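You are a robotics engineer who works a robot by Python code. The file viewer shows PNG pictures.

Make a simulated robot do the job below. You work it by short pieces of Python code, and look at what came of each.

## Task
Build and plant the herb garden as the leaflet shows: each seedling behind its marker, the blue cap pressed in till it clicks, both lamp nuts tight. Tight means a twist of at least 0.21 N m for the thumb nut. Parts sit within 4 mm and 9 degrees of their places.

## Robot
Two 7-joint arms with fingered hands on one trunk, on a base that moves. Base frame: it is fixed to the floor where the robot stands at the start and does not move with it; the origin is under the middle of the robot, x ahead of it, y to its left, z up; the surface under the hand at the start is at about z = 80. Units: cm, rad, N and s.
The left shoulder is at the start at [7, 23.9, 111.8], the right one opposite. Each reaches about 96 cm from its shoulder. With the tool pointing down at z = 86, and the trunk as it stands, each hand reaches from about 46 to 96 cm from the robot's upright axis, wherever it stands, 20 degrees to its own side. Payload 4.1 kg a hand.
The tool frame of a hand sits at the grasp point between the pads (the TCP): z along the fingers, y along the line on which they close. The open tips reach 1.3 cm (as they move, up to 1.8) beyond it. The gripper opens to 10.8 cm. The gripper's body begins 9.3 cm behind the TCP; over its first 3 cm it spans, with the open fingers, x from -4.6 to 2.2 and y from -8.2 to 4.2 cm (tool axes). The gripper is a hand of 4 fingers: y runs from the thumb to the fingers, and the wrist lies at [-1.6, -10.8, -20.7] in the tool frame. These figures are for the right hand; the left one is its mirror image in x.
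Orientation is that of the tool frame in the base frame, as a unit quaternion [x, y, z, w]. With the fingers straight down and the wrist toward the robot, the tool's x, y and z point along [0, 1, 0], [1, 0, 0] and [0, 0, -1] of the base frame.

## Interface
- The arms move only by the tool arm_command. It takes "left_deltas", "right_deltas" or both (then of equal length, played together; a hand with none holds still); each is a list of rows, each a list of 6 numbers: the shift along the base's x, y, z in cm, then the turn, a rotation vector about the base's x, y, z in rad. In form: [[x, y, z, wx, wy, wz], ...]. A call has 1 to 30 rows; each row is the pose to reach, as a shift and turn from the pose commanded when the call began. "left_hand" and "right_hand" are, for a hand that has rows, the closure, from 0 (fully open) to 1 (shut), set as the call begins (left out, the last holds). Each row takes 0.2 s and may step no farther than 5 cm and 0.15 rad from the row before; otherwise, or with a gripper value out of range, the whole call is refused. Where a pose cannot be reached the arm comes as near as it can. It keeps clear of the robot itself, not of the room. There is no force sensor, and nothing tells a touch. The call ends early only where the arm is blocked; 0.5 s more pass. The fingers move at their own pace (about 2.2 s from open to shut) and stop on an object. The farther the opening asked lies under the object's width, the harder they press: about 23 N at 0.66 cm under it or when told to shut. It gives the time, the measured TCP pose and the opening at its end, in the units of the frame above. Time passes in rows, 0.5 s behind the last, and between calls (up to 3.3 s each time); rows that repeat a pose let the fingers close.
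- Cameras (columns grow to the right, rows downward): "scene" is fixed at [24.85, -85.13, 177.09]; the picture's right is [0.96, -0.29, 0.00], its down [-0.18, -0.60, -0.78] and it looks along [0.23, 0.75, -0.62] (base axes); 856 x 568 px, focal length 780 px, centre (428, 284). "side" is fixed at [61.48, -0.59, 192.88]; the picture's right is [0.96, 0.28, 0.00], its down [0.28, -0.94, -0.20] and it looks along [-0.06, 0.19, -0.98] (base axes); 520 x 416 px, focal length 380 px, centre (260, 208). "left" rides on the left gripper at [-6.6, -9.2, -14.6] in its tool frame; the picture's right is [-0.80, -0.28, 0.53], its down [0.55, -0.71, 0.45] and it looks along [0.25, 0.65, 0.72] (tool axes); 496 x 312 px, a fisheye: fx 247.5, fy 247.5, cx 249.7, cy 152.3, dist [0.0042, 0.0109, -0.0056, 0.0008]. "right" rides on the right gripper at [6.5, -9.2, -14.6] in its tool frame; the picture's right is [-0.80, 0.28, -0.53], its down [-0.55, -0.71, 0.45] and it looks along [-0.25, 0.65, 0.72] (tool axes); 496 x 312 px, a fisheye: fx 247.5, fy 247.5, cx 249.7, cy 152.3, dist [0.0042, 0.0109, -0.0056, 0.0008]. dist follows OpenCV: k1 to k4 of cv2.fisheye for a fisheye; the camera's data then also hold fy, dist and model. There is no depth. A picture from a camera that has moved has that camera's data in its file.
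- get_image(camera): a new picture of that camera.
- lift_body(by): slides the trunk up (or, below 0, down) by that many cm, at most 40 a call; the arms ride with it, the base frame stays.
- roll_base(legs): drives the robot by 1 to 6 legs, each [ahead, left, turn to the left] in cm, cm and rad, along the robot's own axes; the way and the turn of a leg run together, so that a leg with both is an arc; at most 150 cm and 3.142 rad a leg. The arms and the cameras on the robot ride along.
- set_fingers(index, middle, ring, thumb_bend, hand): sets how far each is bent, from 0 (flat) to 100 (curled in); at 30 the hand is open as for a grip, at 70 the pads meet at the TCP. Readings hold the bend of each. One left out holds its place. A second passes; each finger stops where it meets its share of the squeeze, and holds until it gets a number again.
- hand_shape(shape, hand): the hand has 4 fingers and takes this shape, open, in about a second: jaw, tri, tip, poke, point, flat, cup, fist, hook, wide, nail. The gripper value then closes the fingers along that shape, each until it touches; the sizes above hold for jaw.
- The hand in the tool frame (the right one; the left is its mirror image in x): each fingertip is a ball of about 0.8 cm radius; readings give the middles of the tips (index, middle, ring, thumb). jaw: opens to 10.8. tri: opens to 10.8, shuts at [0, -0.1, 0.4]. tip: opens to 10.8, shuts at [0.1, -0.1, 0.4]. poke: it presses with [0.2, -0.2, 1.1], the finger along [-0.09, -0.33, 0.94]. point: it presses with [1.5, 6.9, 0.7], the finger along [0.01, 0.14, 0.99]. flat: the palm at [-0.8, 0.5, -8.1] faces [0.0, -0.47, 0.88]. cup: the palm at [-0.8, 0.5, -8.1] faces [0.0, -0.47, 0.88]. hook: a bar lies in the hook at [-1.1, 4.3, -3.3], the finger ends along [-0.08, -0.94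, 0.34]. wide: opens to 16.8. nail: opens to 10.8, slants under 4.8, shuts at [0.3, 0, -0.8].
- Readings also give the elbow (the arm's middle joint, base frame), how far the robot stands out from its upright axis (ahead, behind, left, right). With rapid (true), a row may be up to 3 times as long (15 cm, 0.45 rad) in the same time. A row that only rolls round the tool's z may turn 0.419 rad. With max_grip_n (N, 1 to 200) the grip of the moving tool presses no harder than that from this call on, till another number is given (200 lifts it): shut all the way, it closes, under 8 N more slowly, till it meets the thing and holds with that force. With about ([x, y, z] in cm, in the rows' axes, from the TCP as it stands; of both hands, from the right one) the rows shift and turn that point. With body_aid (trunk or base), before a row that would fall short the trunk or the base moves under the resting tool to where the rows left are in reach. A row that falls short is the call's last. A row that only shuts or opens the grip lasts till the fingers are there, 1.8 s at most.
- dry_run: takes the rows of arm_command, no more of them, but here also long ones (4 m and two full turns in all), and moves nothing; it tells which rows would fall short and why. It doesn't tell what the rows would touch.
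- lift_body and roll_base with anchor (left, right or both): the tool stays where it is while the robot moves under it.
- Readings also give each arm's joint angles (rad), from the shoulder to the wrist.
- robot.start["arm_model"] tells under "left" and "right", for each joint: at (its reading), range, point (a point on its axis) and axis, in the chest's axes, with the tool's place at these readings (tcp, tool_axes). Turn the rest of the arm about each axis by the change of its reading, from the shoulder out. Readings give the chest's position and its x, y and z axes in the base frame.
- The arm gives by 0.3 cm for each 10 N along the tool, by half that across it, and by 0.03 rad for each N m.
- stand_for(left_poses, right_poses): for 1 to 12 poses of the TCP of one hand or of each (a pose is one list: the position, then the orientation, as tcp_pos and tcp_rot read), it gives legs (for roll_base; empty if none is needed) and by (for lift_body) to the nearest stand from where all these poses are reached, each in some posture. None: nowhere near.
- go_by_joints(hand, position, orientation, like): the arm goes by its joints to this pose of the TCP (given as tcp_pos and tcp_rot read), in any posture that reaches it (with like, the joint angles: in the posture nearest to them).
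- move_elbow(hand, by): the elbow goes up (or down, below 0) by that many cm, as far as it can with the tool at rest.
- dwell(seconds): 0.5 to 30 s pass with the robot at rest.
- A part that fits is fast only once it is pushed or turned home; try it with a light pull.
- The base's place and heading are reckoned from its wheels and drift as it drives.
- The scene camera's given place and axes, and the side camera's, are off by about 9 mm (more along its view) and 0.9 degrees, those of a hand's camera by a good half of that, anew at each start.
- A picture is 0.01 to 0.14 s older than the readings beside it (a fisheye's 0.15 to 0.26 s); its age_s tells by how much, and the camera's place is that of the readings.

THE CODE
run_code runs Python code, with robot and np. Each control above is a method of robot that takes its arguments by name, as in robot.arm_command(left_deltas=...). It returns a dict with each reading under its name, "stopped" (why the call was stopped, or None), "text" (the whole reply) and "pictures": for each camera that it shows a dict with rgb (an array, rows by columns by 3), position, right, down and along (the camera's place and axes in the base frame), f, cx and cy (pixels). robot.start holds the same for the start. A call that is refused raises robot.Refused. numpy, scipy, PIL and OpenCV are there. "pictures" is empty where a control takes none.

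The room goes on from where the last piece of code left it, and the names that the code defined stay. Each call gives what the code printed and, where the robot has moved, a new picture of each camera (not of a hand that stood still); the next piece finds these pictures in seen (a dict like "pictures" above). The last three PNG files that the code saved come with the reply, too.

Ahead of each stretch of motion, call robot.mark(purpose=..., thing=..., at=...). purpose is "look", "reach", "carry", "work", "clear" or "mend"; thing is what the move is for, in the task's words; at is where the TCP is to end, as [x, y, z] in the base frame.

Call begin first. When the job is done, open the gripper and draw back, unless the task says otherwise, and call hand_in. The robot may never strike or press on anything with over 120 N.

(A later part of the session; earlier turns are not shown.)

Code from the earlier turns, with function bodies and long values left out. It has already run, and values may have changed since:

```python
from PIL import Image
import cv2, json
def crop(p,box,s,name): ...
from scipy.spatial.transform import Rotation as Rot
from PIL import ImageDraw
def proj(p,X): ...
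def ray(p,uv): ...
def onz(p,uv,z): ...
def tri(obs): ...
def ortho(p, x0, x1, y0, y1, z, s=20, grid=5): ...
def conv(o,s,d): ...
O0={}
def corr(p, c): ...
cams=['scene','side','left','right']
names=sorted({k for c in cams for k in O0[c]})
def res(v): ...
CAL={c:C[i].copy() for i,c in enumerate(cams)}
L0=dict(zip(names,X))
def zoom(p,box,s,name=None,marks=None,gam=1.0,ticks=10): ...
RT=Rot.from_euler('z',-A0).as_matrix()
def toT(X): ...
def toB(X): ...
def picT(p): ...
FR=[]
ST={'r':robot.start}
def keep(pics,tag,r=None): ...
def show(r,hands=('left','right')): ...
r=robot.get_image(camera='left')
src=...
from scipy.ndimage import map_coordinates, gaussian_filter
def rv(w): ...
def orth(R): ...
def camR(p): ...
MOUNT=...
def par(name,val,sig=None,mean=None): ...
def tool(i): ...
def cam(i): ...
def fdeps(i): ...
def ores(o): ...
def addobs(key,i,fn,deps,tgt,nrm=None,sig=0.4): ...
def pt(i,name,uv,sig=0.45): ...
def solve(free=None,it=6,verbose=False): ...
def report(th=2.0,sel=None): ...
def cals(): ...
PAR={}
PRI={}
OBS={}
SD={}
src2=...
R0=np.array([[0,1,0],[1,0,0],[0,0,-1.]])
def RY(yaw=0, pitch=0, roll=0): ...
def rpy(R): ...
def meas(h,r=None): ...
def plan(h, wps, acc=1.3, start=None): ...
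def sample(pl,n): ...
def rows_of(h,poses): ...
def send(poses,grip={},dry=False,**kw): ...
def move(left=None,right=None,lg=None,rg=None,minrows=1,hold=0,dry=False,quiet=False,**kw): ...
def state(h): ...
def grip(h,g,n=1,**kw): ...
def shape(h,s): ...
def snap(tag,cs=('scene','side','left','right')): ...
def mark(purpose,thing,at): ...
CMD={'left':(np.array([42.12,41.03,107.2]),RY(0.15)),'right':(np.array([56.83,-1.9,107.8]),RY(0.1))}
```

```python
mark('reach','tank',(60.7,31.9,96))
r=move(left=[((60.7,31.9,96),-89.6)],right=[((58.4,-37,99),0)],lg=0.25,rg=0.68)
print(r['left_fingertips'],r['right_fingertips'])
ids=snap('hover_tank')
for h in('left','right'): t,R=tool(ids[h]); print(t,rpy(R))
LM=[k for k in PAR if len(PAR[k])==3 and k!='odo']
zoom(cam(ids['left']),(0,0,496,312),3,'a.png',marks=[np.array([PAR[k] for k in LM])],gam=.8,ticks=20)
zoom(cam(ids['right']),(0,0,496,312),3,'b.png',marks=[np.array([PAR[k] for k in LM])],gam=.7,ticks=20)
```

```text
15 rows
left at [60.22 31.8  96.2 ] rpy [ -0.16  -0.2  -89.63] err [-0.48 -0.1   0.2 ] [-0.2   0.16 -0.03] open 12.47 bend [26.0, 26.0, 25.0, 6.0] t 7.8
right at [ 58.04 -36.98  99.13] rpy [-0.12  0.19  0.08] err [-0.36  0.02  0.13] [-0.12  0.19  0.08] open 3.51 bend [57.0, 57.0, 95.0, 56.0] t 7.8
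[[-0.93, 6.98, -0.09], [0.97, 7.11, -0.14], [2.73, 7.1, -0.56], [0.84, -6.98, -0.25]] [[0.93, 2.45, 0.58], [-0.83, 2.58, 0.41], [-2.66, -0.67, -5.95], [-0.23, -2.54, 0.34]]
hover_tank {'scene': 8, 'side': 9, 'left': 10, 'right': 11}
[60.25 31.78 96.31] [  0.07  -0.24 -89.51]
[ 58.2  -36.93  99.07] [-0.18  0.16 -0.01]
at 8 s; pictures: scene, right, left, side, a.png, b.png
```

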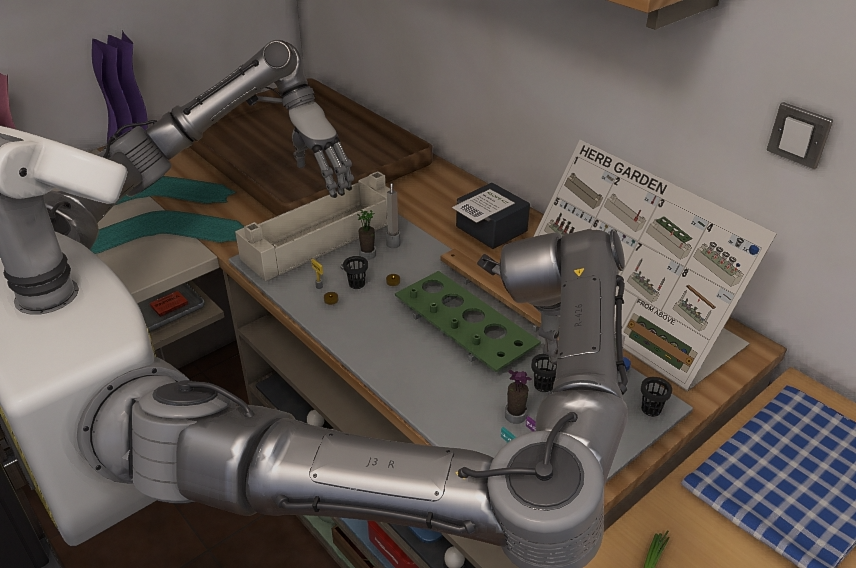

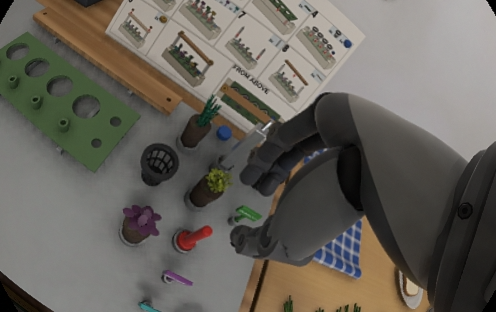

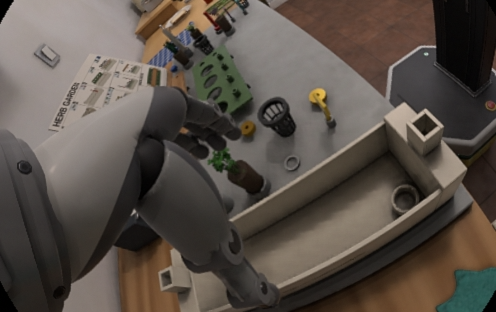

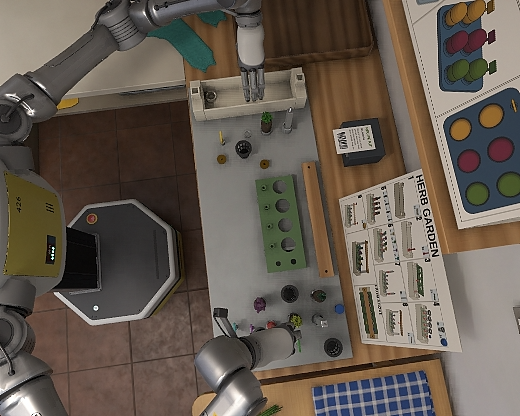

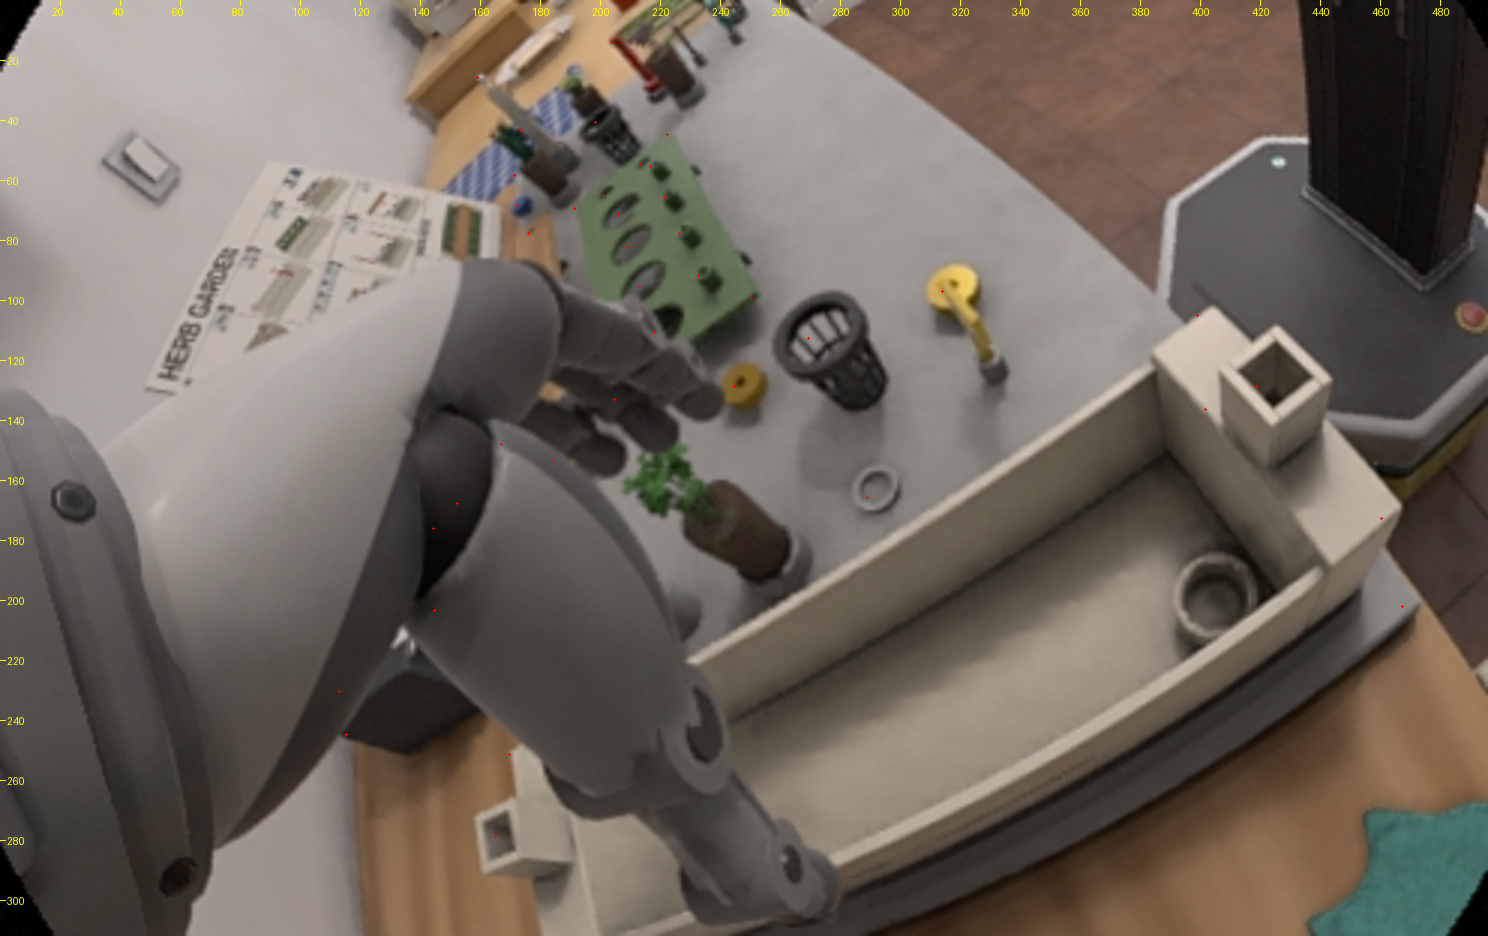

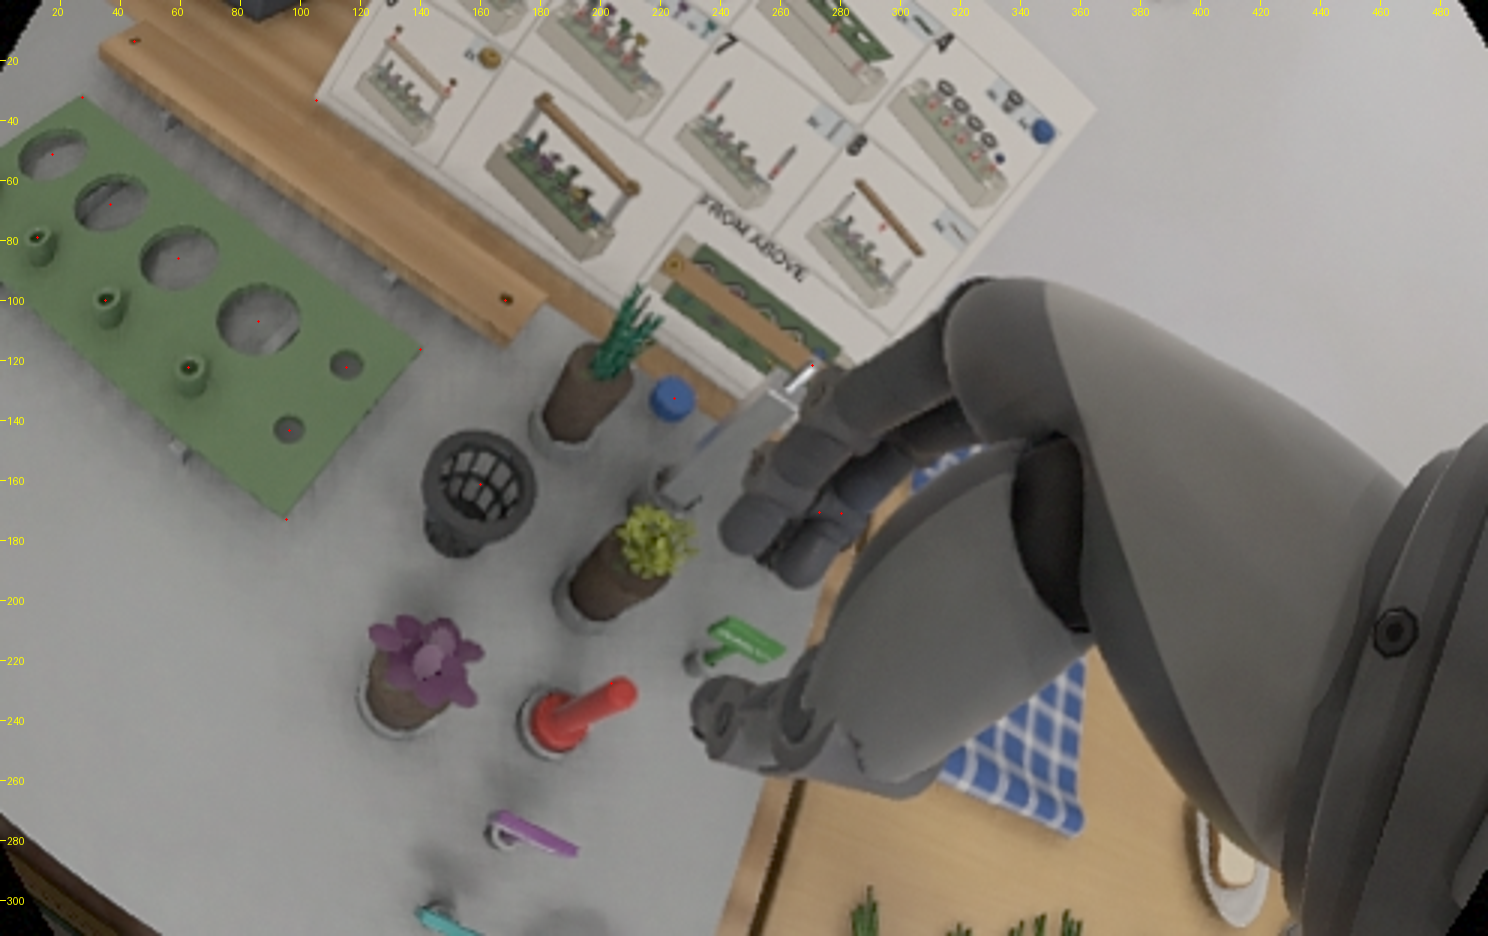

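```python
print(ST['r']['chest position'],ST['r']['chest axes'],ST['r']['robot x, y, heading'])
for k,uv in conv((0,0),3,dict(tN=(1275,374),tF=(497,836),tNL=(1401,510),tNR=(1213,306),matFL=(1421,603),ring=(876,487),nut1=(741,382),potD=(821,335),dFL=(758,294),dFR=(671,132),dBR=(577,206),h2=(644,281),h3=(631,243),h4=(621,210),flo=(617,37),postR=(481,77),tFL=(0,0))).items():
    if k!='tFL': pt(10,k,uv,0.6)
for k,uv in conv((0,0),3,dict(lampL=(134,40),lampR=(506,298),dBL=(82,95),dBR=(421,347),dFR=(284,516),h1=(53,154),h2=(111,202),h3=(179,257),h4=(258,319),hc=(346,364),hf=(289,429),s2=(37,237),s3=(105,299),s4=(189,367),potA=(479,486),cap=(674,397),flo=(622,692),lfBL=(315,97))).items(): pt(11,k,uv)
print(solve(it=12)); report(); cals(); print(PAR['odo'])
for k in PAR:
    if len(PAR[k])==3 or k[0]=='f': print(k,PAR[k],SD.get(k))
```

```text
[-2.24, -8.24, 112.04] [[0.9131, 0.4077, -0.0043], [-0.4077, 0.9131, -0.0002], [0.0038, 0.0019, 1.0]] [-3.0, -8.53, 0.421]
0.6676859205543154
(3, 'flo') rms px 1.72 [0.6 2.4]
(3, 'postR') rms px 1.66 [2.3 0.5]
scene [-0.24  0.04 -0.01  0.5  -0.34 -0.04] sd [0.35 0.37 0.36 0.15 0.13 0.14]
side [ 0.32 -0.17 -0.12  0.16  0.02 -0.02] sd [0.37 0.37 0.29 0.19 0.19 0.13]
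left [-0.09  0.35 -0.12  0.37  0.29 -0.09] sd [0.14 0.14 0.18 0.14 0.12 0.13]
right [-0.34 -0.26 -0.41  0.17 -0.2  -0.08] sd [0.15 0.15 0.2  0.15 0.15 0.13]
[ 0.04 -0.07 -0.  ]
odo [ 0.04 -0.07 -0.  ] [0.08 0.15 0.  ]
cap [ 77.67 -34.97  82.54] [0.17 0.16 0.29]
dBL [70.11  5.24 83.29] [0.1  0.1  0.26]
dBR [ 70.1  -22.34  83.25] [0.13 0.13 0.27]
dFL [59.03  5.29 83.22] [0.09 0.09 0.25]
dFR [ 58.98 -22.4   83.27] [0.12 0.13 0.27]
flo [ 58.   -36.95  89.86] [0.14 0.15 0.27]
h1 [65.93  2.23 83.36] [0.1  0.1  0.26]
h2 [65.92 -3.57 83.39] [0.1  0.11 0.26]
h3 [65.92 -9.32 83.4 ] [0.11 0.11 0.26]
h4 [ 65.89 -15.11  83.38] [0.11 0.12 0.26]
hc [ 66.7  -20.1   83.43] [0.13 0.13 0.27]
hf [ 62.32 -20.12  83.45] [0.12 0.13 0.27]
lampL [75.51  7.01 83.72] [0.11 0.11 0.27]
lampR [ 75.5  -24.09  83.7 ] [0.15 0.14 0.28]
lfBL [83.54 -3.26 80.29] [0.15 0.13 0.29]
matBR [ 79.17 -48.36  80.96] [0.23 0.2  0.34]
matFR [ 41.7  -48.41  80.97] [0.18 0.19 0.32]
nut1 [62.44 10.21 82.57] [0.09 0.09 0.26]
nut2 [49.73 13.46 82.58] [0.08 0.08 0.26]
postL [70.95 20.76 95.96] [0.11 0.09 0.26]
postR [ 71.02 -36.89  95.9 ] [0.18 0.17 0.28]
potA [ 64.05 -28.82  86.19] [0.13 0.14 0.26]
potB [ 73.5  -44.15  86.2 ] [0.2  0.19 0.31]
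potC [ 46.32 -42.33  86.44] [0.16 0.18 0.29]
potD [56.76 14.65 86.28] [0.08 0.08 0.25]
ring [58.58 20.87 81.52] [0.09 0.09 0.27]
s1 [61.14  2.23 84.85] [0.09 0.1  0.26]
s2 [61.14 -3.56 84.84] [0.1  0.11 0.25]
s3 [61.11 -9.32 84.83] [0.1  0.11 0.25]
s4 [ 61.11 -15.13  84.95] [0.11 0.12 0.26]
tF [76.   32.39 91.11] [0.12 0.1  0.26]
tN [44.88 32.24 91.34] [0.07 0.07 0.25]
f1 [-0.01 -0.02 -0.   -0.    0.   -0.  ] [0.05 0.05 0.05 0.   0.   0.  ]
f2 [ 0.01  0.02  0.01  0.   -0.    0.  ] [0.05 0.05 0.05 0.   0.   0.  ]
f6 [-0.02 -0.03  0.03 -0.   -0.   -0.  ] [0.05 0.05 0.05 0.   0.   0.  ]
tNL [43.31 37.07 88.36] [0.08 0.08 0.26]
tNR [43.39 27.3  88.45] [0.08 0.08 0.25]
tFL [77.62 37.37 88.07] [0.16 0.14 0.29]
tFR [77.67 27.47 88.01] [0.16 0.12 0.29]
lab1 [95.01 16.47 87.4 ] [0.36 0.15 0.36]
lab2 [83.18 16.17 87.73] [0.25 0.13 0.32]
lab3 [84.1   8.75 86.95] [0.27 0.14 0.34]
matFL [41.68 39.07 81.11] [0.09 0.09 0.28]
f5 [ 0.    0.02  0.02  0.   -0.    0.  ] [0.05 0.05 0.05 0.   0.   0.  ]
lab0 [99.51 16.95 84.  ] None
tNRb [43.31 27.18 81.58] [0.13 0.22 0.33]
f10 [ 0.02 -0.01 -0.04 -0.    0.    0.  ] [0.05 0.05 0.05 0.   0.   0.  ]
f11 [ 0.    0.01 -0.02 -0.    0.   -0.  ] [0.05 0.05 0.05 0.   0.   0.  ]
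at 8 s; pictures: none, as the robot has not moved
```

```python
src3='''
SPEC={}
def pose_of(name):
    def f():
        v=PAR[name]; return v[:3],rv([v[3],v[4],0])@rv([0,0,v[5]])
    f.deps=[name]; return f
def held(name,i):   # pose of a thing in the hand of frame i; name: offset and turn in the hand's upright axes
    def f():
        t,R=tool(i); Ru=R@R0; v=PAR[name]; return t+Ru@v[:3],Ru@rv([v[3],v[4],0])@rv([0,0,v[5]])
    f.deps=[name]+[d for d in fdeps(i) if d[0]!='c']; return f
def child(parent,name):
    def f():
        t,R=parent(); v=PAR[name]; return t+R@v[:3],R@rv([v[3],v[4],0])@rv([0,0,v[5]])
    f.deps=[name]+parent.deps; return f
def Wd(pose,pts):
    t,R=pose(); return t+np.asarray(pts,float)@R.T
def seg(a,b,n=8,m=0.1):
    a=np.asarray(a,float); b=np.asarray(b,float); return a+np.linspace(m,1-m,n)[:,None]*(b-a)
def arc(x,y,z,r,a0=0,a1=2*np.pi,n=16):
    a=a0+(np.arange(n)+.5)/n*(a1-a0); return np.stack([x+r*np.cos(a),y+r*np.sin(a),np.full(n,z)],1)
def loccam(i,pose):
    t,R=pose(); return (cam(i)['position']-t)@R
def handmask(i):
    f=FR[i]
    if 'mask' in f: return f['mask']
    m=np.zeros(f['rgb'].shape[:2],'u1')
    if f['cam'] in MOUNT:
        mir=(lambda q:np.array([[496-u,v] for u,v in q])) if f['cam']=='left' else np.array
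        cv2.fillPoly(m,[mir([(496,130),(466,155),(400,107),(345,89),(316,92),(306,112),(300,150),(292,175),(275,200),(266,222),(268,262),(305,269),(362,222),(398,278),(424,292),(424,312),(496,312)]).astype('i4')],1)
        t,R=tool(i); q=proj(cam(i),t+f['tips']@R.T); a=mir([(325,118),(335,135),(345,150),(300,235)])
        for j in range(4): cv2.line(m,tuple(int(x) for x in q[j]),tuple(int(x) for x in a[j]),1,27 if j==3 else 23)
        m[cv2.dilate((f['rgb'].max(2)<3).astype('u1'),np.ones((5,5)))>0]=1
    f['mask']=m; return m
FEAT={'rgb':lambda a:np.sqrt(a/255.)*255,
 'green':lambda a:(a[...,1:2]-.5*(a[...,0:1]+a[...,2:3]))*3,
 'red':lambda a:(a[...,0:1]-.5*(a[...,1:2]+a[...,2:3])),
 'blue':lambda a:(a[...,2:3]-.5*(a[...,0:1]+a[...,1:2]))*1.5,
 'yellow':lambda a:(.5*(a[...,0:1]+a[...,1:2])-a[...,2:3])*1.5,
 'lin':lambda a:a}
def search(key,w=2.0):
    s=SPEC[key]; i=s['i']; p=cam(i); f=FR[i]; k='F'+s['feat']
    if k not in f: f[k]=gaussian_filter(FEAT[s['feat']](f['rgb'].astype('f4')),(.5,.5,0))
    im=f[k]; cs=s['curves'](); Q=[];N=[]
    for c in cs:
        q=proj(p,Wd(s['pose'],c)); t=np.gradient(q,axis=0); t/=np.linalg.norm(t,axis=1,keepdims=True)+1e-9; Q.append(q); N.append(np.stack([-t[:,1],t[:,0]],1))
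    Q=np.concatenate(Q); N=np.concatenate(N); T=np.stack([N[:,1],-N[:,0]],1)
    ss=np.arange(-w-.75,w+.76,.25); g=Q[:,None,None]+ss[None,:,None,None]*N[:,None,None]+np.array([-.7,0,.7])[None,None,:,None]*T[:,None,None]-.5
    pr=np.stack([map_coordinates(im[...,c],[g[...,1],g[...,0]],order=3 if False else 1,mode='nearest').mean(2) for c in range(im.shape[2])],-1)
    gr=np.sqrt(((pr[:,4:]-pr[:,:-4])**2).mean(-1)); gr=gaussian_filter(gr,(0,1.0)); sc=ss[2:-2]
    j=gr.argmax(1); ok=(j>0)&(j<len(sc)-1); j=np.clip(j,1,len(sc)-2); r=np.arange(len(j))
    a,b,c=gr[r,j-1],gr[r,j],gr[r,j+1]; d=sc[j]+.25*.5*(a-c)/np.minimum(a-2*b+c,-1e-6)
    H,Wi=im.shape[:2]; ok&=(b>s['th'])&(Q[:,0]>3)&(Q[:,0]<Wi-3)&(Q[:,1]>3)&(Q[:,1]<H-3)
    qi=np.clip(Q.astype(int),0,[Wi-1,H-1])
    if s['hm']: ok&=handmask(i)[qi[:,1],qi[:,0]]==0
    for x0,y0,x1,y1 in s['ex']: ok&=~((Q[:,0]>x0)&(Q[:,0]<x1)&(Q[:,1]>y0)&(Q[:,1]<y1))
    if ok.sum()==0: OBS.pop(key,None); return 0
    addobs(key,i,lambda:Wd(s['pose'],np.concatenate(s['curves']())[ok]),s['pose'].deps+s['deps'],(Q+N*d[:,None])[ok],N[ok],s['sig'])
    return int(ok.sum())
def edges(i,name,pose,model,feat='rgb',th=4,sig=0.35,ex=(),hm=True,w=2.5,**kw):
    curves,deps=model(loccam(i,pose),**kw)
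    SPEC[(i,name)]=dict(i=i,pose=pose,curves=curves,deps=deps,feat=feat,th=th,sig=sig,ex=ex,hm=hm); search((i,name),w); return (i,name)
def refine(keys,free=None,ws=(2,1.25)):
    e=solve(free)
    for w in ws:
        for k in keys: search(k,w)
        e=solve(free)
    return e
def drop(keys):
    for k in keys: OBS.pop(k,None); SPEC.pop(k,None)
def view(i,box=None,s=None,name=None,keys=None,gam=.75,marks=None,size=1000,dots=True):
    keys=[k for k in (keys if keys is not None else SPEC) if k[0]==i]; p=cam(i)
    pts=[Wd(SPEC[k]['pose'],np.concatenate(SPEC[k]['curves']())) for k in keys]
    H,Wi=p['rgb'].shape[:2]
    if box is None:
        q=proj(p,np.concatenate(pts)); box=(int(max(0,q[:,0].min()-10)),int(max(0,q[:,1].min()-10)),int(min(Wi,q[:,0].max()+10)),int(min(H,q[:,1].max()+10)))
    s=s or max(1,int(size/max(box[2]-box[0],box[3]-box[1])))
    im=zoom(p,box,s,None,[(x,(255,0,0)) for x in pts]+(marks or []),gam,10 if s>4 else 20); d=ImageDraw.Draw(im)
    if dots:
      for k in keys:
        if k in OBS:
            for u,v in (OBS[k]['tgt']-box[:2])*s: d.ellipse([u-1,v-1,u+1,v+1],fill=(0,255,255))
    if name: im.save(name)
    return im
def tile(ims,name,cols=None):
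    cols=cols or len(ims); rows=[ims[k:k+cols] for k in range(0,len(ims),cols)]
    o=Image.new('RGB',(max(sum(i.width+4 for i in r) for r in rows),sum(max(i.height for i in r)+4 for r in rows))); y=0
    for r in rows:
        x=0
        for i in r: o.paste(i,(x,y)); x+=i.width+4
        y+=max(i.height for i in r)+4
    o.save(name)
def around(i,X,rad=4,size=500,marks=None,gam=.75,keys=[],dots=True):
    p=cam(i); q=proj(p,X); h=int(max(8,p['f']*rad/np.linalg.norm(np.asarray(X)-p['position'])))
    return view(i,(int(q[0])-h,int(q[1])-h,int(q[0])+h,int(q[1])+h),max(1,round(size/2/h)),None,keys,gam,marks,dots=dots)
def pp(*ks):
    for k in ks:
        v=PAR[k].copy(); s=SD.get(k,v*0).copy()
        if len(v)==6 and 'dim' not in k: v[3:]*=57.296; s[3:]*=57.296
        print(k,v,'sd',s)
def ang(c,x=0,y=0): return np.arctan2(c[1]-y,c[0]-x)
def sq(x,y,z,hx,hy,n=4,m=.2):
    P_=[(x-hx,y-hy,z),(x+hx,y-hy,z),(x+hx,y+hy,z),(x-hx,y+hy,z)]; return [seg(P_[k],P_[(k+1)%4],n,m) for k in range(4)]
def m_tank(c,ring=True,walls=True):
    def f():
        L,Wh,Hb,yb,Hw,tw,ys,so,si,Hs,rx,ry,ro,ri,rz=PAR['tdim']; o=[]
        for e in (1,-1):
            o+=sq(0,e*ys,Hs,si,si,3,.25)
            ed=sq(0,e*ys,Hs,so,so,3,.25); o+=ed
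            for s in (1,-1):
                o.append(seg((s*Wh,e*yb,Hb),(s*Wh,e*L,Hb),3,.2))
                o.append(seg((s*Wh,e*L,Hb),(s*(so+1.6),e*L,Hb),3,.2))
                o.append(seg((s*(Wh-.5),e*yb,Hb),(s*(so+1.6),e*yb,Hb),3,.2))
        if walls:
          for s in (1,-1):
            if s*c[0]<4.5: o.append(seg((s*Wh,-yb,Hw),(s*Wh,yb,Hw),14,.05))
            else: o.append(seg((s*Wh,-L,0),(s*Wh,L,0),14,.05))
            if s*c[0]>4.5: o.append(seg((s*(Wh-tw),-yb,Hw),(s*(Wh-tw),yb,Hw),14,.05))
        if ring: o+=[arc(rx,ry,rz,ro,n=14),arc(rx,ry,rz,ri,n=14)]
        return o
    return f,['tdim']
def m_deck(c,holes=(0,1,2,3,4,5),outline=True):
    def f():
        Wh,L,th,hx,hy,pit,hr,sx,sz,sro,sri,cx,cy,cr,fx,fy,fr=PAR['ddim']; o=[]
        if outline:
          for s in (1,-1):
            o.append(seg((s*Wh,-L,-th*(s*c[0]>5.55)),(s*Wh,L,-th*(s*c[0]>5.55)),14,.04))
            o.append(seg((-Wh,s*L,-th*(s*c[1]>13.85)),(Wh,s*L,-th*(s*c[1]>13.85)),7,.08))
        hs=[(hx,hy-k*pit,hr,7) for k in range(4)]+[(cx,cy,cr,4),(fx,fy,fr,4)]
        for k in holes:
            x,y,r,n=hs[k]; a=AA[k]; o+=[arc(x,y,0,r,a-1.45,a+1.45,n),arc(x,y,-th,r,a+np.pi-1.1,a+np.pi+1.1,n)]
        return o
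    d=PAR['ddim']; AA=[ang(c,d[3],d[4]-k*d[5]) for k in range(4)]+[ang(c,d[11],d[12]),ang(c,d[14],d[15])]
    return f,['ddim']
def m_sock(c,which=(0,1,2,3)):
    def f():
        d=PAR['ddim']; return [arc(d[7],d[4]-k*d[5],d[8],d[10],n=8) for k in which]
    return f,['ddim']
'''
exec(src3)
par('tdim',[17.15,4.9,7.0,14.0,6.6,.4,15.56,1.25,.85,10.0,-2.2,-11.6,1.65,1.3,1.9],.5)
par('tank0',[60.45,32.31,81.25,0,0,np.radians(-89.7)],[5,5,5,.003,.003,.2])
par('ddim',[5.55,13.83,.4,1.37,10.78,5.79,2.05,-3.43,1.5,.7,.38,2.15,-11.55,.8,-2.2,-11.55,.72],.3)
par('deck0',[64.55,-8.55,83.4,0,0,0],[5,5,5,.003,.003,.2])
K=[]
for i in (10,6): K.append(edges(i,'tank',pose_of('tank0'),m_tank,ring=(i==10),w=3))
for i in (1,2,5,6,11,8,9,10): K.append(edges(i,'deck',pose_of('deck0'),m_deck,feat='green',w=2,sig=.35 if i not in(8,9,10) else .5))
for i in (1,2,5,11): K.append(edges(i,'sock',pose_of('deck0'),m_sock,w=1.25))
print(refine(K,['tank0','tdim','deck0','ddim'])); pp('tank0','tdim','deck0','ddim')
view(10,name='a.png',keys=[(10,'tank')],size=1400); view(11,name='b.png',size=1100); view(6,name='c.png',size=1300)
```

```text
0.8482166717376108
tank0 [ 60.32  32.34  81.53   0.     0.15 -89.57] sd [0.02 0.02 0.14 0.1  0.07 0.03]
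tdim [ 17.1    5.     6.84  13.96   5.55   0.7   15.5    1.26   0.82   9.77  -2.25 -11.51   1.63   1.29   1.87] sd [0.03 0.01 0.15 0.03 0.15 0.02 0.03 0.01 0.01 0.15 0.12 0.09 0.03 0.03 0.48]
deck0 [64.54 -8.55 83.4   0.01  0.26 -0.06] sd [0.01 0.01 0.01 0.04 0.12 0.03]
ddim [  5.6   13.83   0.36   1.39  10.75   5.78   2.1   -3.42   1.44   0.7    0.31   2.2  -11.57   0.83  -2.19 -11.57   0.71] sd [0.01 0.01 0.02 0.01 0.01 0.   0.01 0.01 0.02 0.3  0.01 0.02 0.02 0.01 0.02 0.02 0.01]
at 8 s; pictures: a.png, b.png, c.png
```

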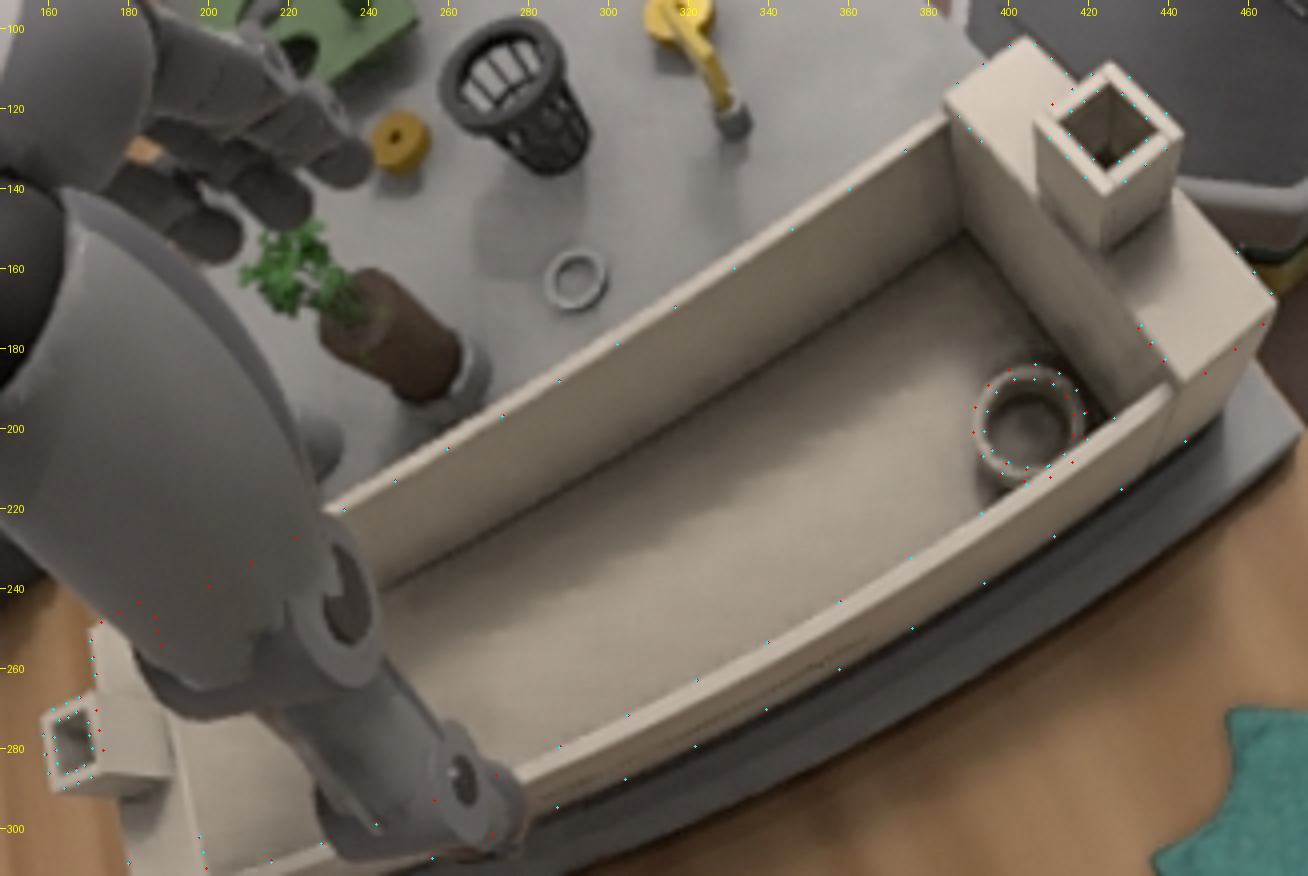

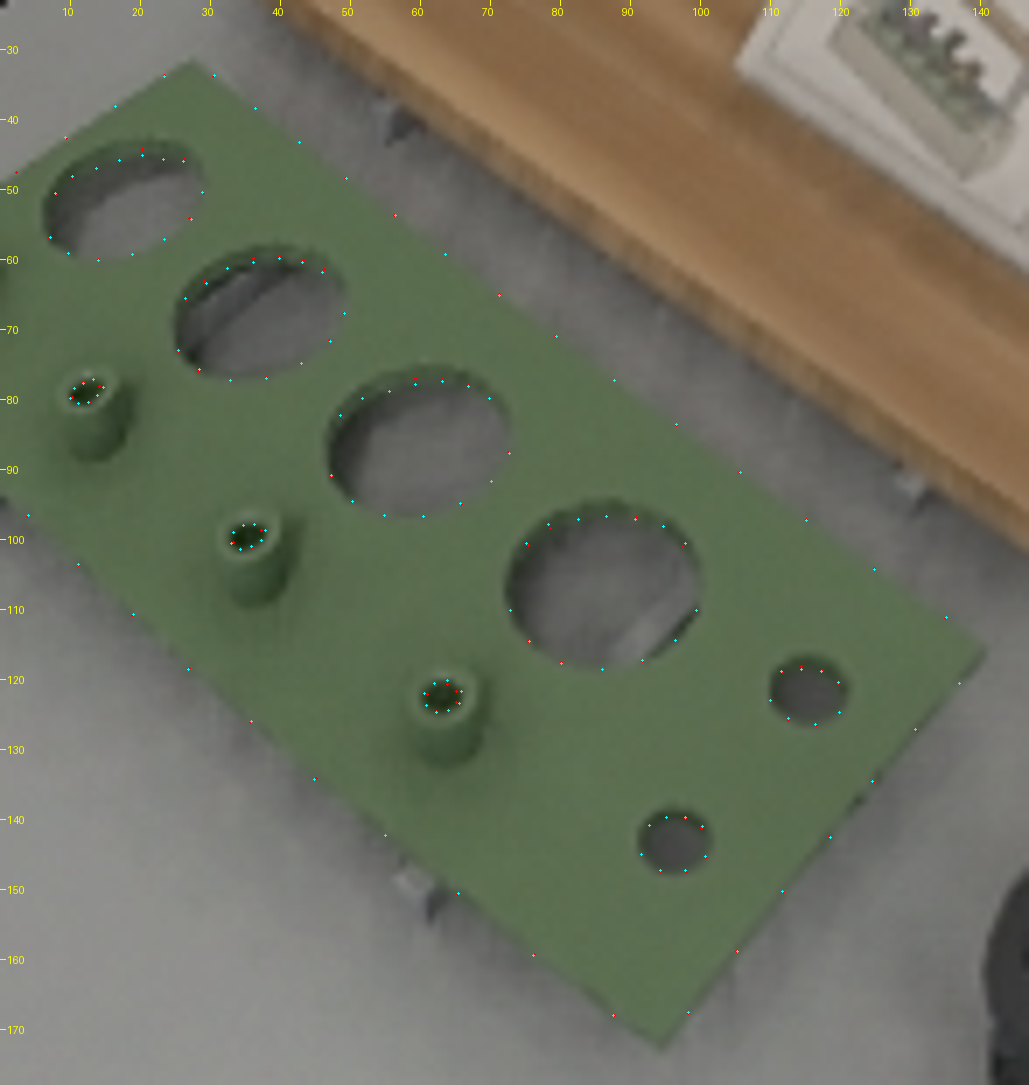

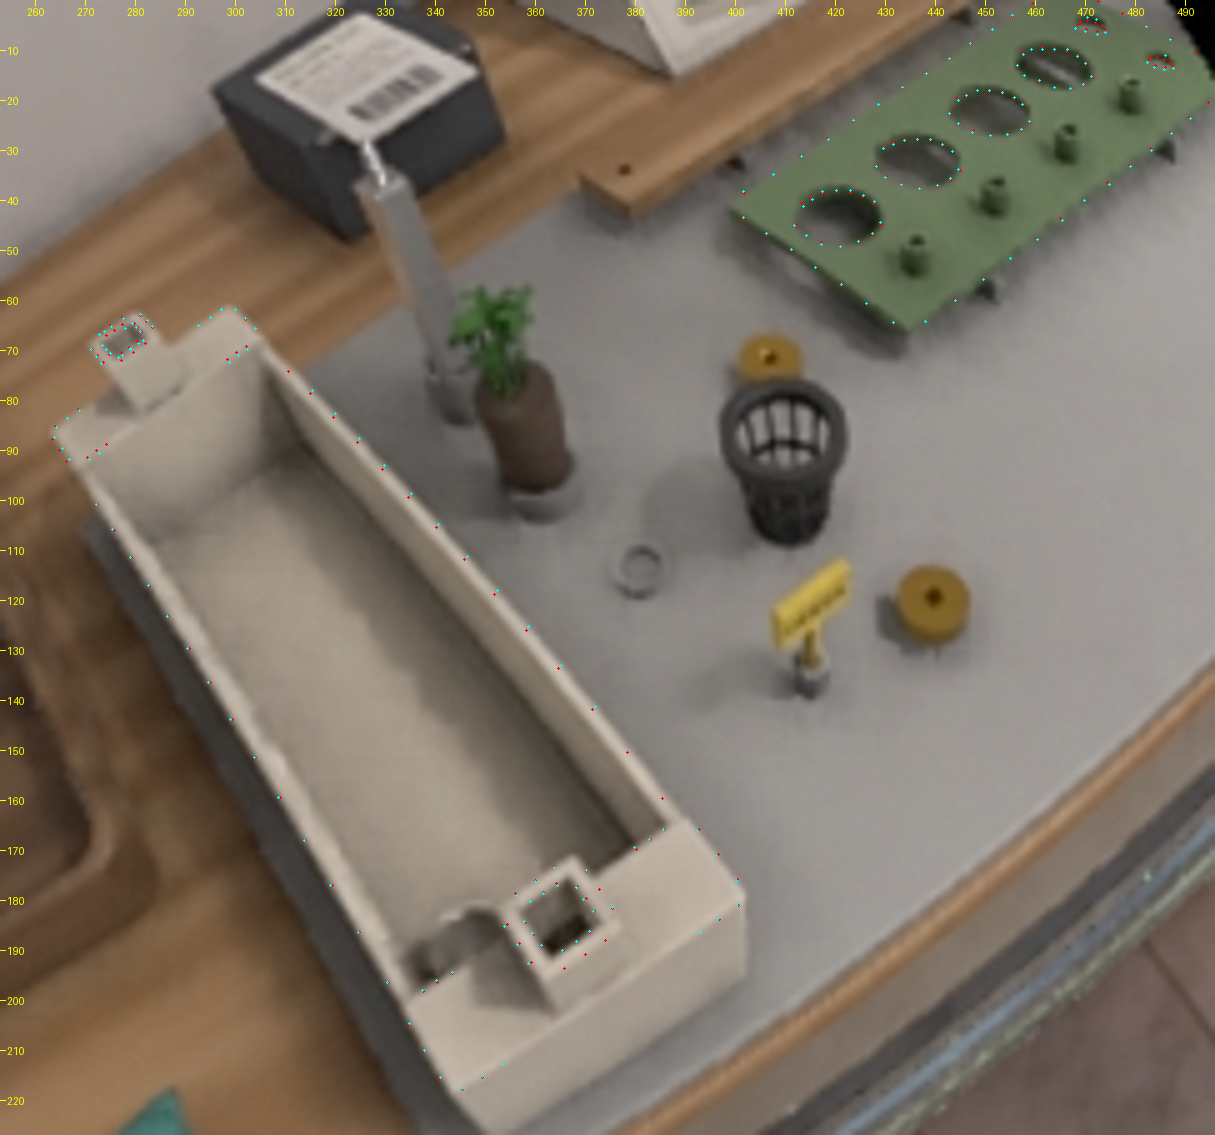

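```python
def m_tank(c,ring=True,walls=True,ends=(1,-1)):
    def f():
        L,Wh,Hb,yb,Hw,tw,ys,so,si,Hs,rx,ry,ro,ri,rz=PAR['tdim']; o=[]
        for e in ends:
            o+=sq(0,e*ys,Hs,si,si,3,.25)
            o+=sq(0,e*ys,Hs,so,so,3,.25)
            for s in (1,-1):
                o.append(seg((s*Wh,e*yb,Hb),(s*Wh,e*L,Hb),3,.2))
                o.append(seg((s*(Wh-.3),e*L,Hb),(s*(so+1.8),e*L,Hb),3,.2))
                o.append(seg((s*(Wh-.5),e*yb,Hb),(s*(so+1.8),e*yb,Hb),3,.2))
        if walls:
          for s in (1,-1):
            if s*c[0]>5.5: o.append(seg((s*Wh,-L,0),(s*Wh,L,0),14,.05)); o.append(seg((s*Wh,-yb,Hw),(s*Wh,yb,Hw),14,.05))
            o.append(seg((s*(Wh-tw),-yb,Hw),(s*(Wh-tw),yb,Hw),14,.05))
        if ring: o+=[arc(rx,ry,rz,ro,n=14),arc(rx,ry,rz,ri,n=14)]
        return o
    return f,['tdim']
PAR['tdim'][4:6]=[6.45,.4]
for i in (10,6): edges(i,'tank',pose_of('tank0'),m_tank,ring=(i==10),w=1.25)
print(refine(K,['tank0','tdim'],ws=(1.25,)))
K.append(edges(5,'tank',pose_of('tank0'),m_tank,ring=False,ends=(1,),w=1.5))
K.append(edges(4,'tank',pose_of('tank0'),m_tank,ring=False,w=1.25,sig=.5,ex=[(355,165,420,260)]))
K.append(edges(7,'tank',pose_of('tank0'),m_tank,ring=False,w=1.0,sig=.5))
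print(refine(K,None,ws=(1.25,1.0))); pp('tank0','tdim','deck0','ddim'); cals(); report(1.6)
pp('f1','f2','f5','f6','f10','f11','odo','flo','matFL','matFR','matBR')
view(10,name='a.png',keys=[(10,'tank')],size=1000); tile([view(4,size=800),view(7,size=800)],'b.png',1)
```

```text
0.9517413321766036
0.7704858215053795
tank0 [ 60.34  32.42  81.05   0.06  -0.06 -89.48] sd [0.06 0.06 0.24 0.09 0.09 0.11]
tdim [ 17.1    4.94   7.3   13.94   6.9    0.45  15.48   1.27   0.83  10.21  -2.14 -11.55   1.66   1.29   1.9 ] sd [0.04 0.01 0.05 0.03 0.04 0.01 0.04 0.01 0.01 0.05 0.12 0.1  0.03 0.03 0.48]
deck0 [64.56 -8.5  83.49 -0.04  0.19 -0.04] sd [0.09 0.09 0.23 0.08 0.13 0.1 ]
ddim [  5.6   13.81   0.34   1.39  10.74   5.78   2.1   -3.42   1.43   0.7    0.31   2.2  -11.56   0.82  -2.19 -11.56   0.71] sd [0.01 0.03 0.02 0.01 0.02 0.01 0.01 0.02 0.03 0.3  0.01 0.02 0.03 0.02 0.02 0.03 0.01]
scene [-0.63 -0.12  0.01  0.48 -0.19 -0.24] sd [0.31 0.29 0.31 0.11 0.11 0.09]
side [ 0.05 -0.55 -0.15  0.    0.15 -0.12] sd [0.3  0.3  0.27 0.15 0.16 0.1 ]
left [-0.13  0.46 -0.19  0.45  0.29 -0.17] sd [0.13 0.12 0.17 0.1  0.1  0.11]
right [-0.4  -0.21 -0.45  0.36 -0.12 -0.04] sd [0.14 0.13 0.18 0.12 0.11 0.11]
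(0, 'cap') rms px 0.80 [-1.   0.6]
(3, 'flo') rms px 1.72 [0.5 2.4]
(3, 'postR') rms px 1.66 [2.3 0.5]
(3, 'tNR') rms px 1.00 [1.3 0.4]
(10, 'matFL') rms px 0.96 [-1.3 -0.5]
f1 [-0.02 -0.   -0.02  0.   -0.   -0.04] sd [0.05 0.05 0.04 0.09 0.1  0.09]
f2 [ 0.02  0.    0.02  0.09 -0.08  0.1 ] sd [0.05 0.05 0.04 0.08 0.1  0.09]
f5 [-0.    0.01  0.02 -0.01 -0.04  0.07] sd [0.04 0.04 0.04 0.08 0.09 0.08]
f6 [-0.04 -0.02  0.06 -0.12 -0.04 -0.05] sd [0.05 0.05 0.04 0.08 0.09 0.07]
f10 [ 0.03 -0.01 -0.08  0.02  0.08 -0.11] sd [0.05 0.05 0.04 0.09 0.1  0.07]
f11 [0.01 0.01 0.   0.01 0.01 0.  ] sd [0.05 0.05 0.04 0.08 0.1  0.08]
odo [ 0.03 -0.03 -0.  ] sd [0.07 0.13 0.  ]
flo [ 57.99 -36.86  90.01] sd [0.13 0.13 0.25]
matFL [41.7  39.13 80.99] sd [0.08 0.08 0.26]
matFR [ 41.76 -48.36  81.13] sd [0.17 0.17 0.29]
matBR [ 79.25 -48.28  81.2 ] sd [0.21 0.17 0.3 ]
at 8 s; pictures: a.png, b.png
```

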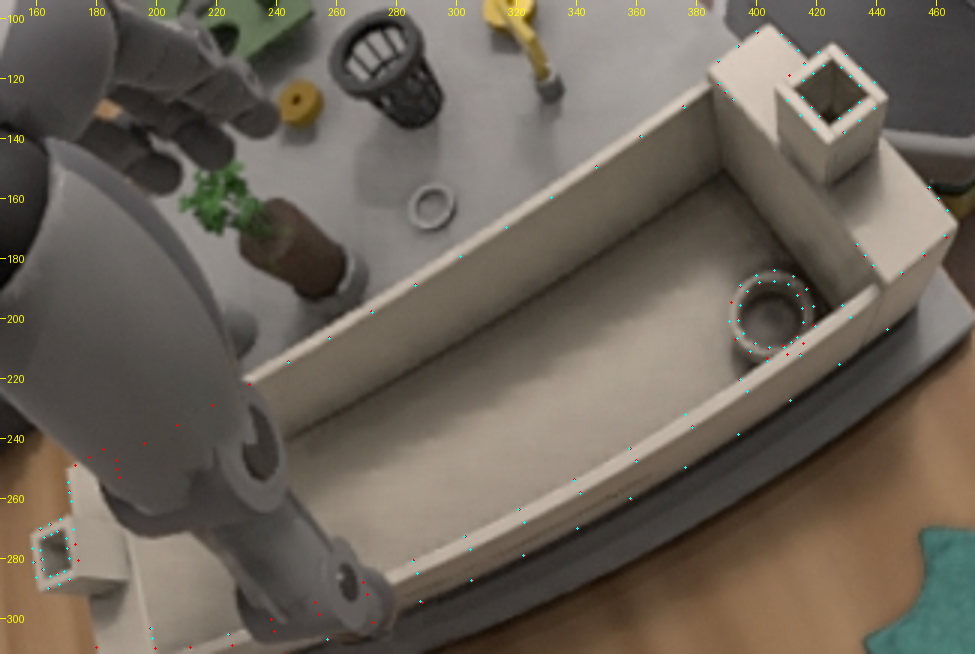

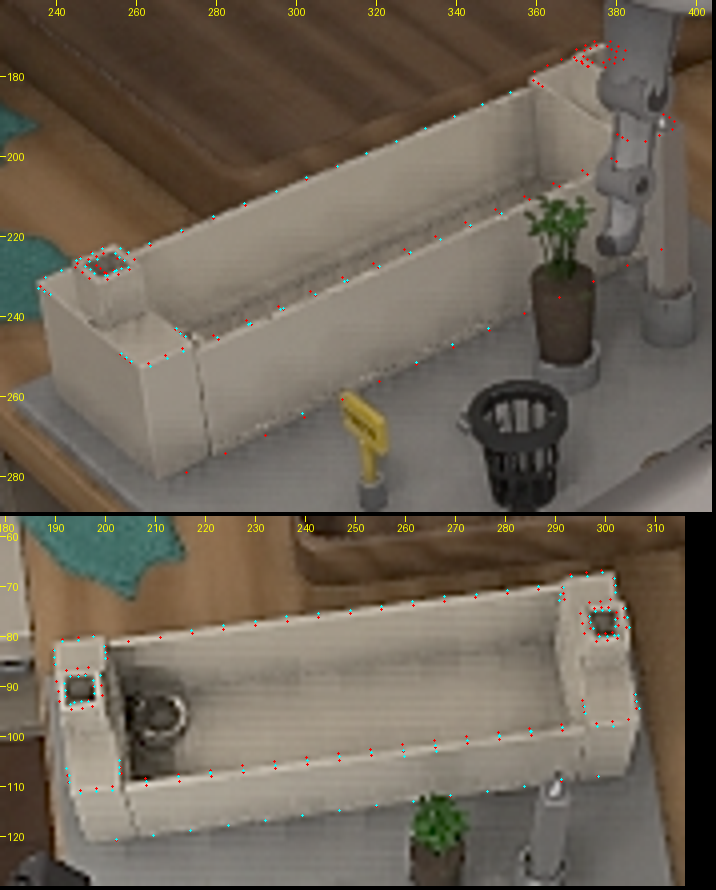

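```python
def rebase(h,i=None,wr=0.7):
    i=ST['ids'][h] if i is None else i
    t,R=tool(i); p,Rc=CMD[h]; w=Rot.from_matrix(R@Rc.T).as_rotvec()
    print('rebase',h,t-p,np.degrees(w)); CMD[h]=(t.copy(),rv(w*wr)@Rc)
rebase('left'); rebase('right')
mark('reach','tank',(59.6,32.42,86.9))
move(left=[((59.6,32.42,91.5),-89.5,2.5,2),((59.6,32.42,86.9),-89.5,1.8)])
grip('left',1.0)
ids=snap('grip_tank'); print(tool(ids['left'])[0])
```

```text
rebase left [-0.42 -0.13  0.22] [-0.22  0.01 -0.03]
rebase right [-0.18  0.09  0.07] [-0.17  0.17 -0.01]
6 rows
left at [59.63 32.35 86.8 ] rpy [  0.16   0.2  -89.76] err [ 0.03 -0.07 -0.1 ] [ 0.2  -0.16 -0.26] open 12.47 bend [26.0, 26.0, 25.0, 6.0] t 9.3
left at [59.67 32.3  86.84] rpy [  0.06  -0.25 -89.63] err [ 0.07 -0.12 -0.06] [-0.25 -0.07 -0.13] open 9.93 bend [31.0, 33.0, 33.0, 34.0] t 11.2
  tips [[-0.96, 5.98, 0.43], [1.0, 5.76, 0.39], [2.92, 5.76, -0.02], [0.59, -5.18, 0.3]]
grip_tank {'scene': 12, 'side': 13, 'left': 14, 'right': 15}
[59.9  32.35 86.85]
at 11 s; pictures: scene, left, side
```

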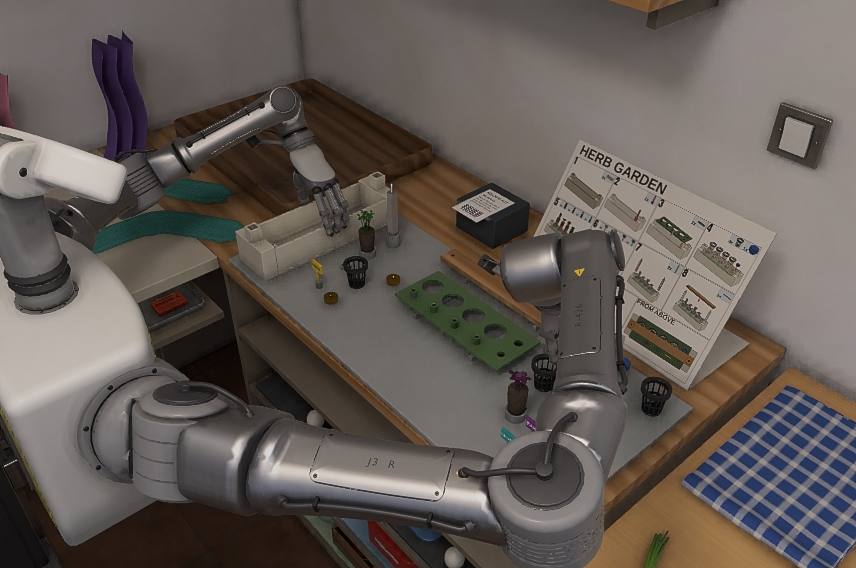

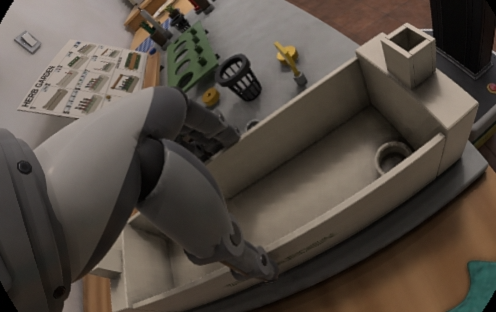

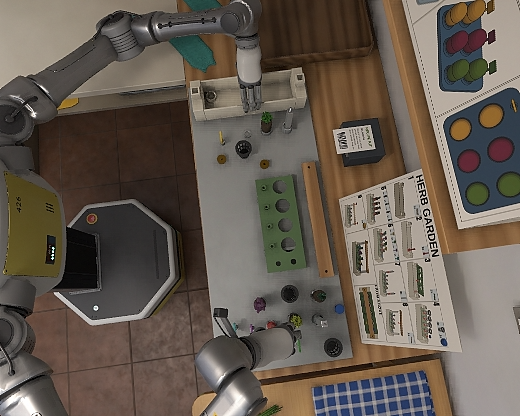

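```python
for k in range(2):
    p=robot.get_image(camera='left')['pictures']['left']; print(p['position'],FR[14]['position']@RT,np.abs(p['rgb'].astype(int)-FR[14]['rgb']).mean())
p=seen['left']; print(p['position'])
i=14
par('tank1',PAR['tank0'],[1,1,.2,.003,.003,.05])
ks=[edges(14,'deck',pose_of('deck0'),m_deck,feat='green',w=2.5,sig=.5,holes=(1,2,3)),edges(14,'tank',pose_of('tank1'),m_tank,w=4),edges(12,'tank',pose_of('tank1'),m_tank,ring=False,w=1.5,sig=.5,ex=[(310,190,352,240),(355,205,400,260)]),edges(13,'tank',pose_of('tank1'),m_tank,ring=False,w=1.5,sig=.5,ex=[(235,60,268,115)])]
print(refine(ks,['tank1','f14'],ws=(3,2,1.25))); pp('tank0','tank1','f14'); print(tool(14)[0])
view(14,name='a.png',size=1400)
```

```text
[ 31.79  59.62 101.39] [ 31.79  59.62 101.39] 4.487399193548387
[ 31.79  59.62 101.39] [ 31.79  59.62 101.39] 2.5769790805073063
[ 31.79  59.62 101.39]
1.1949997203799263
tank0 [ 60.34  32.42  81.05   0.06  -0.06 -89.48] sd [0.06 0.06 0.24 0.09 0.09 0.11]
tank1 [ 60.34  32.36  81.06  -0.11  -0.11 -89.74] sd [0.02 0.02 0.02 0.07 0.06 0.05]
f14 [ 0.02  0.11  0.09  0.13  0.14 -0.43] sd [0.02 0.02 0.02 0.04 0.07 0.04]
[59.91 32.45 86.93]
at 11 s; pictures: a.png
```

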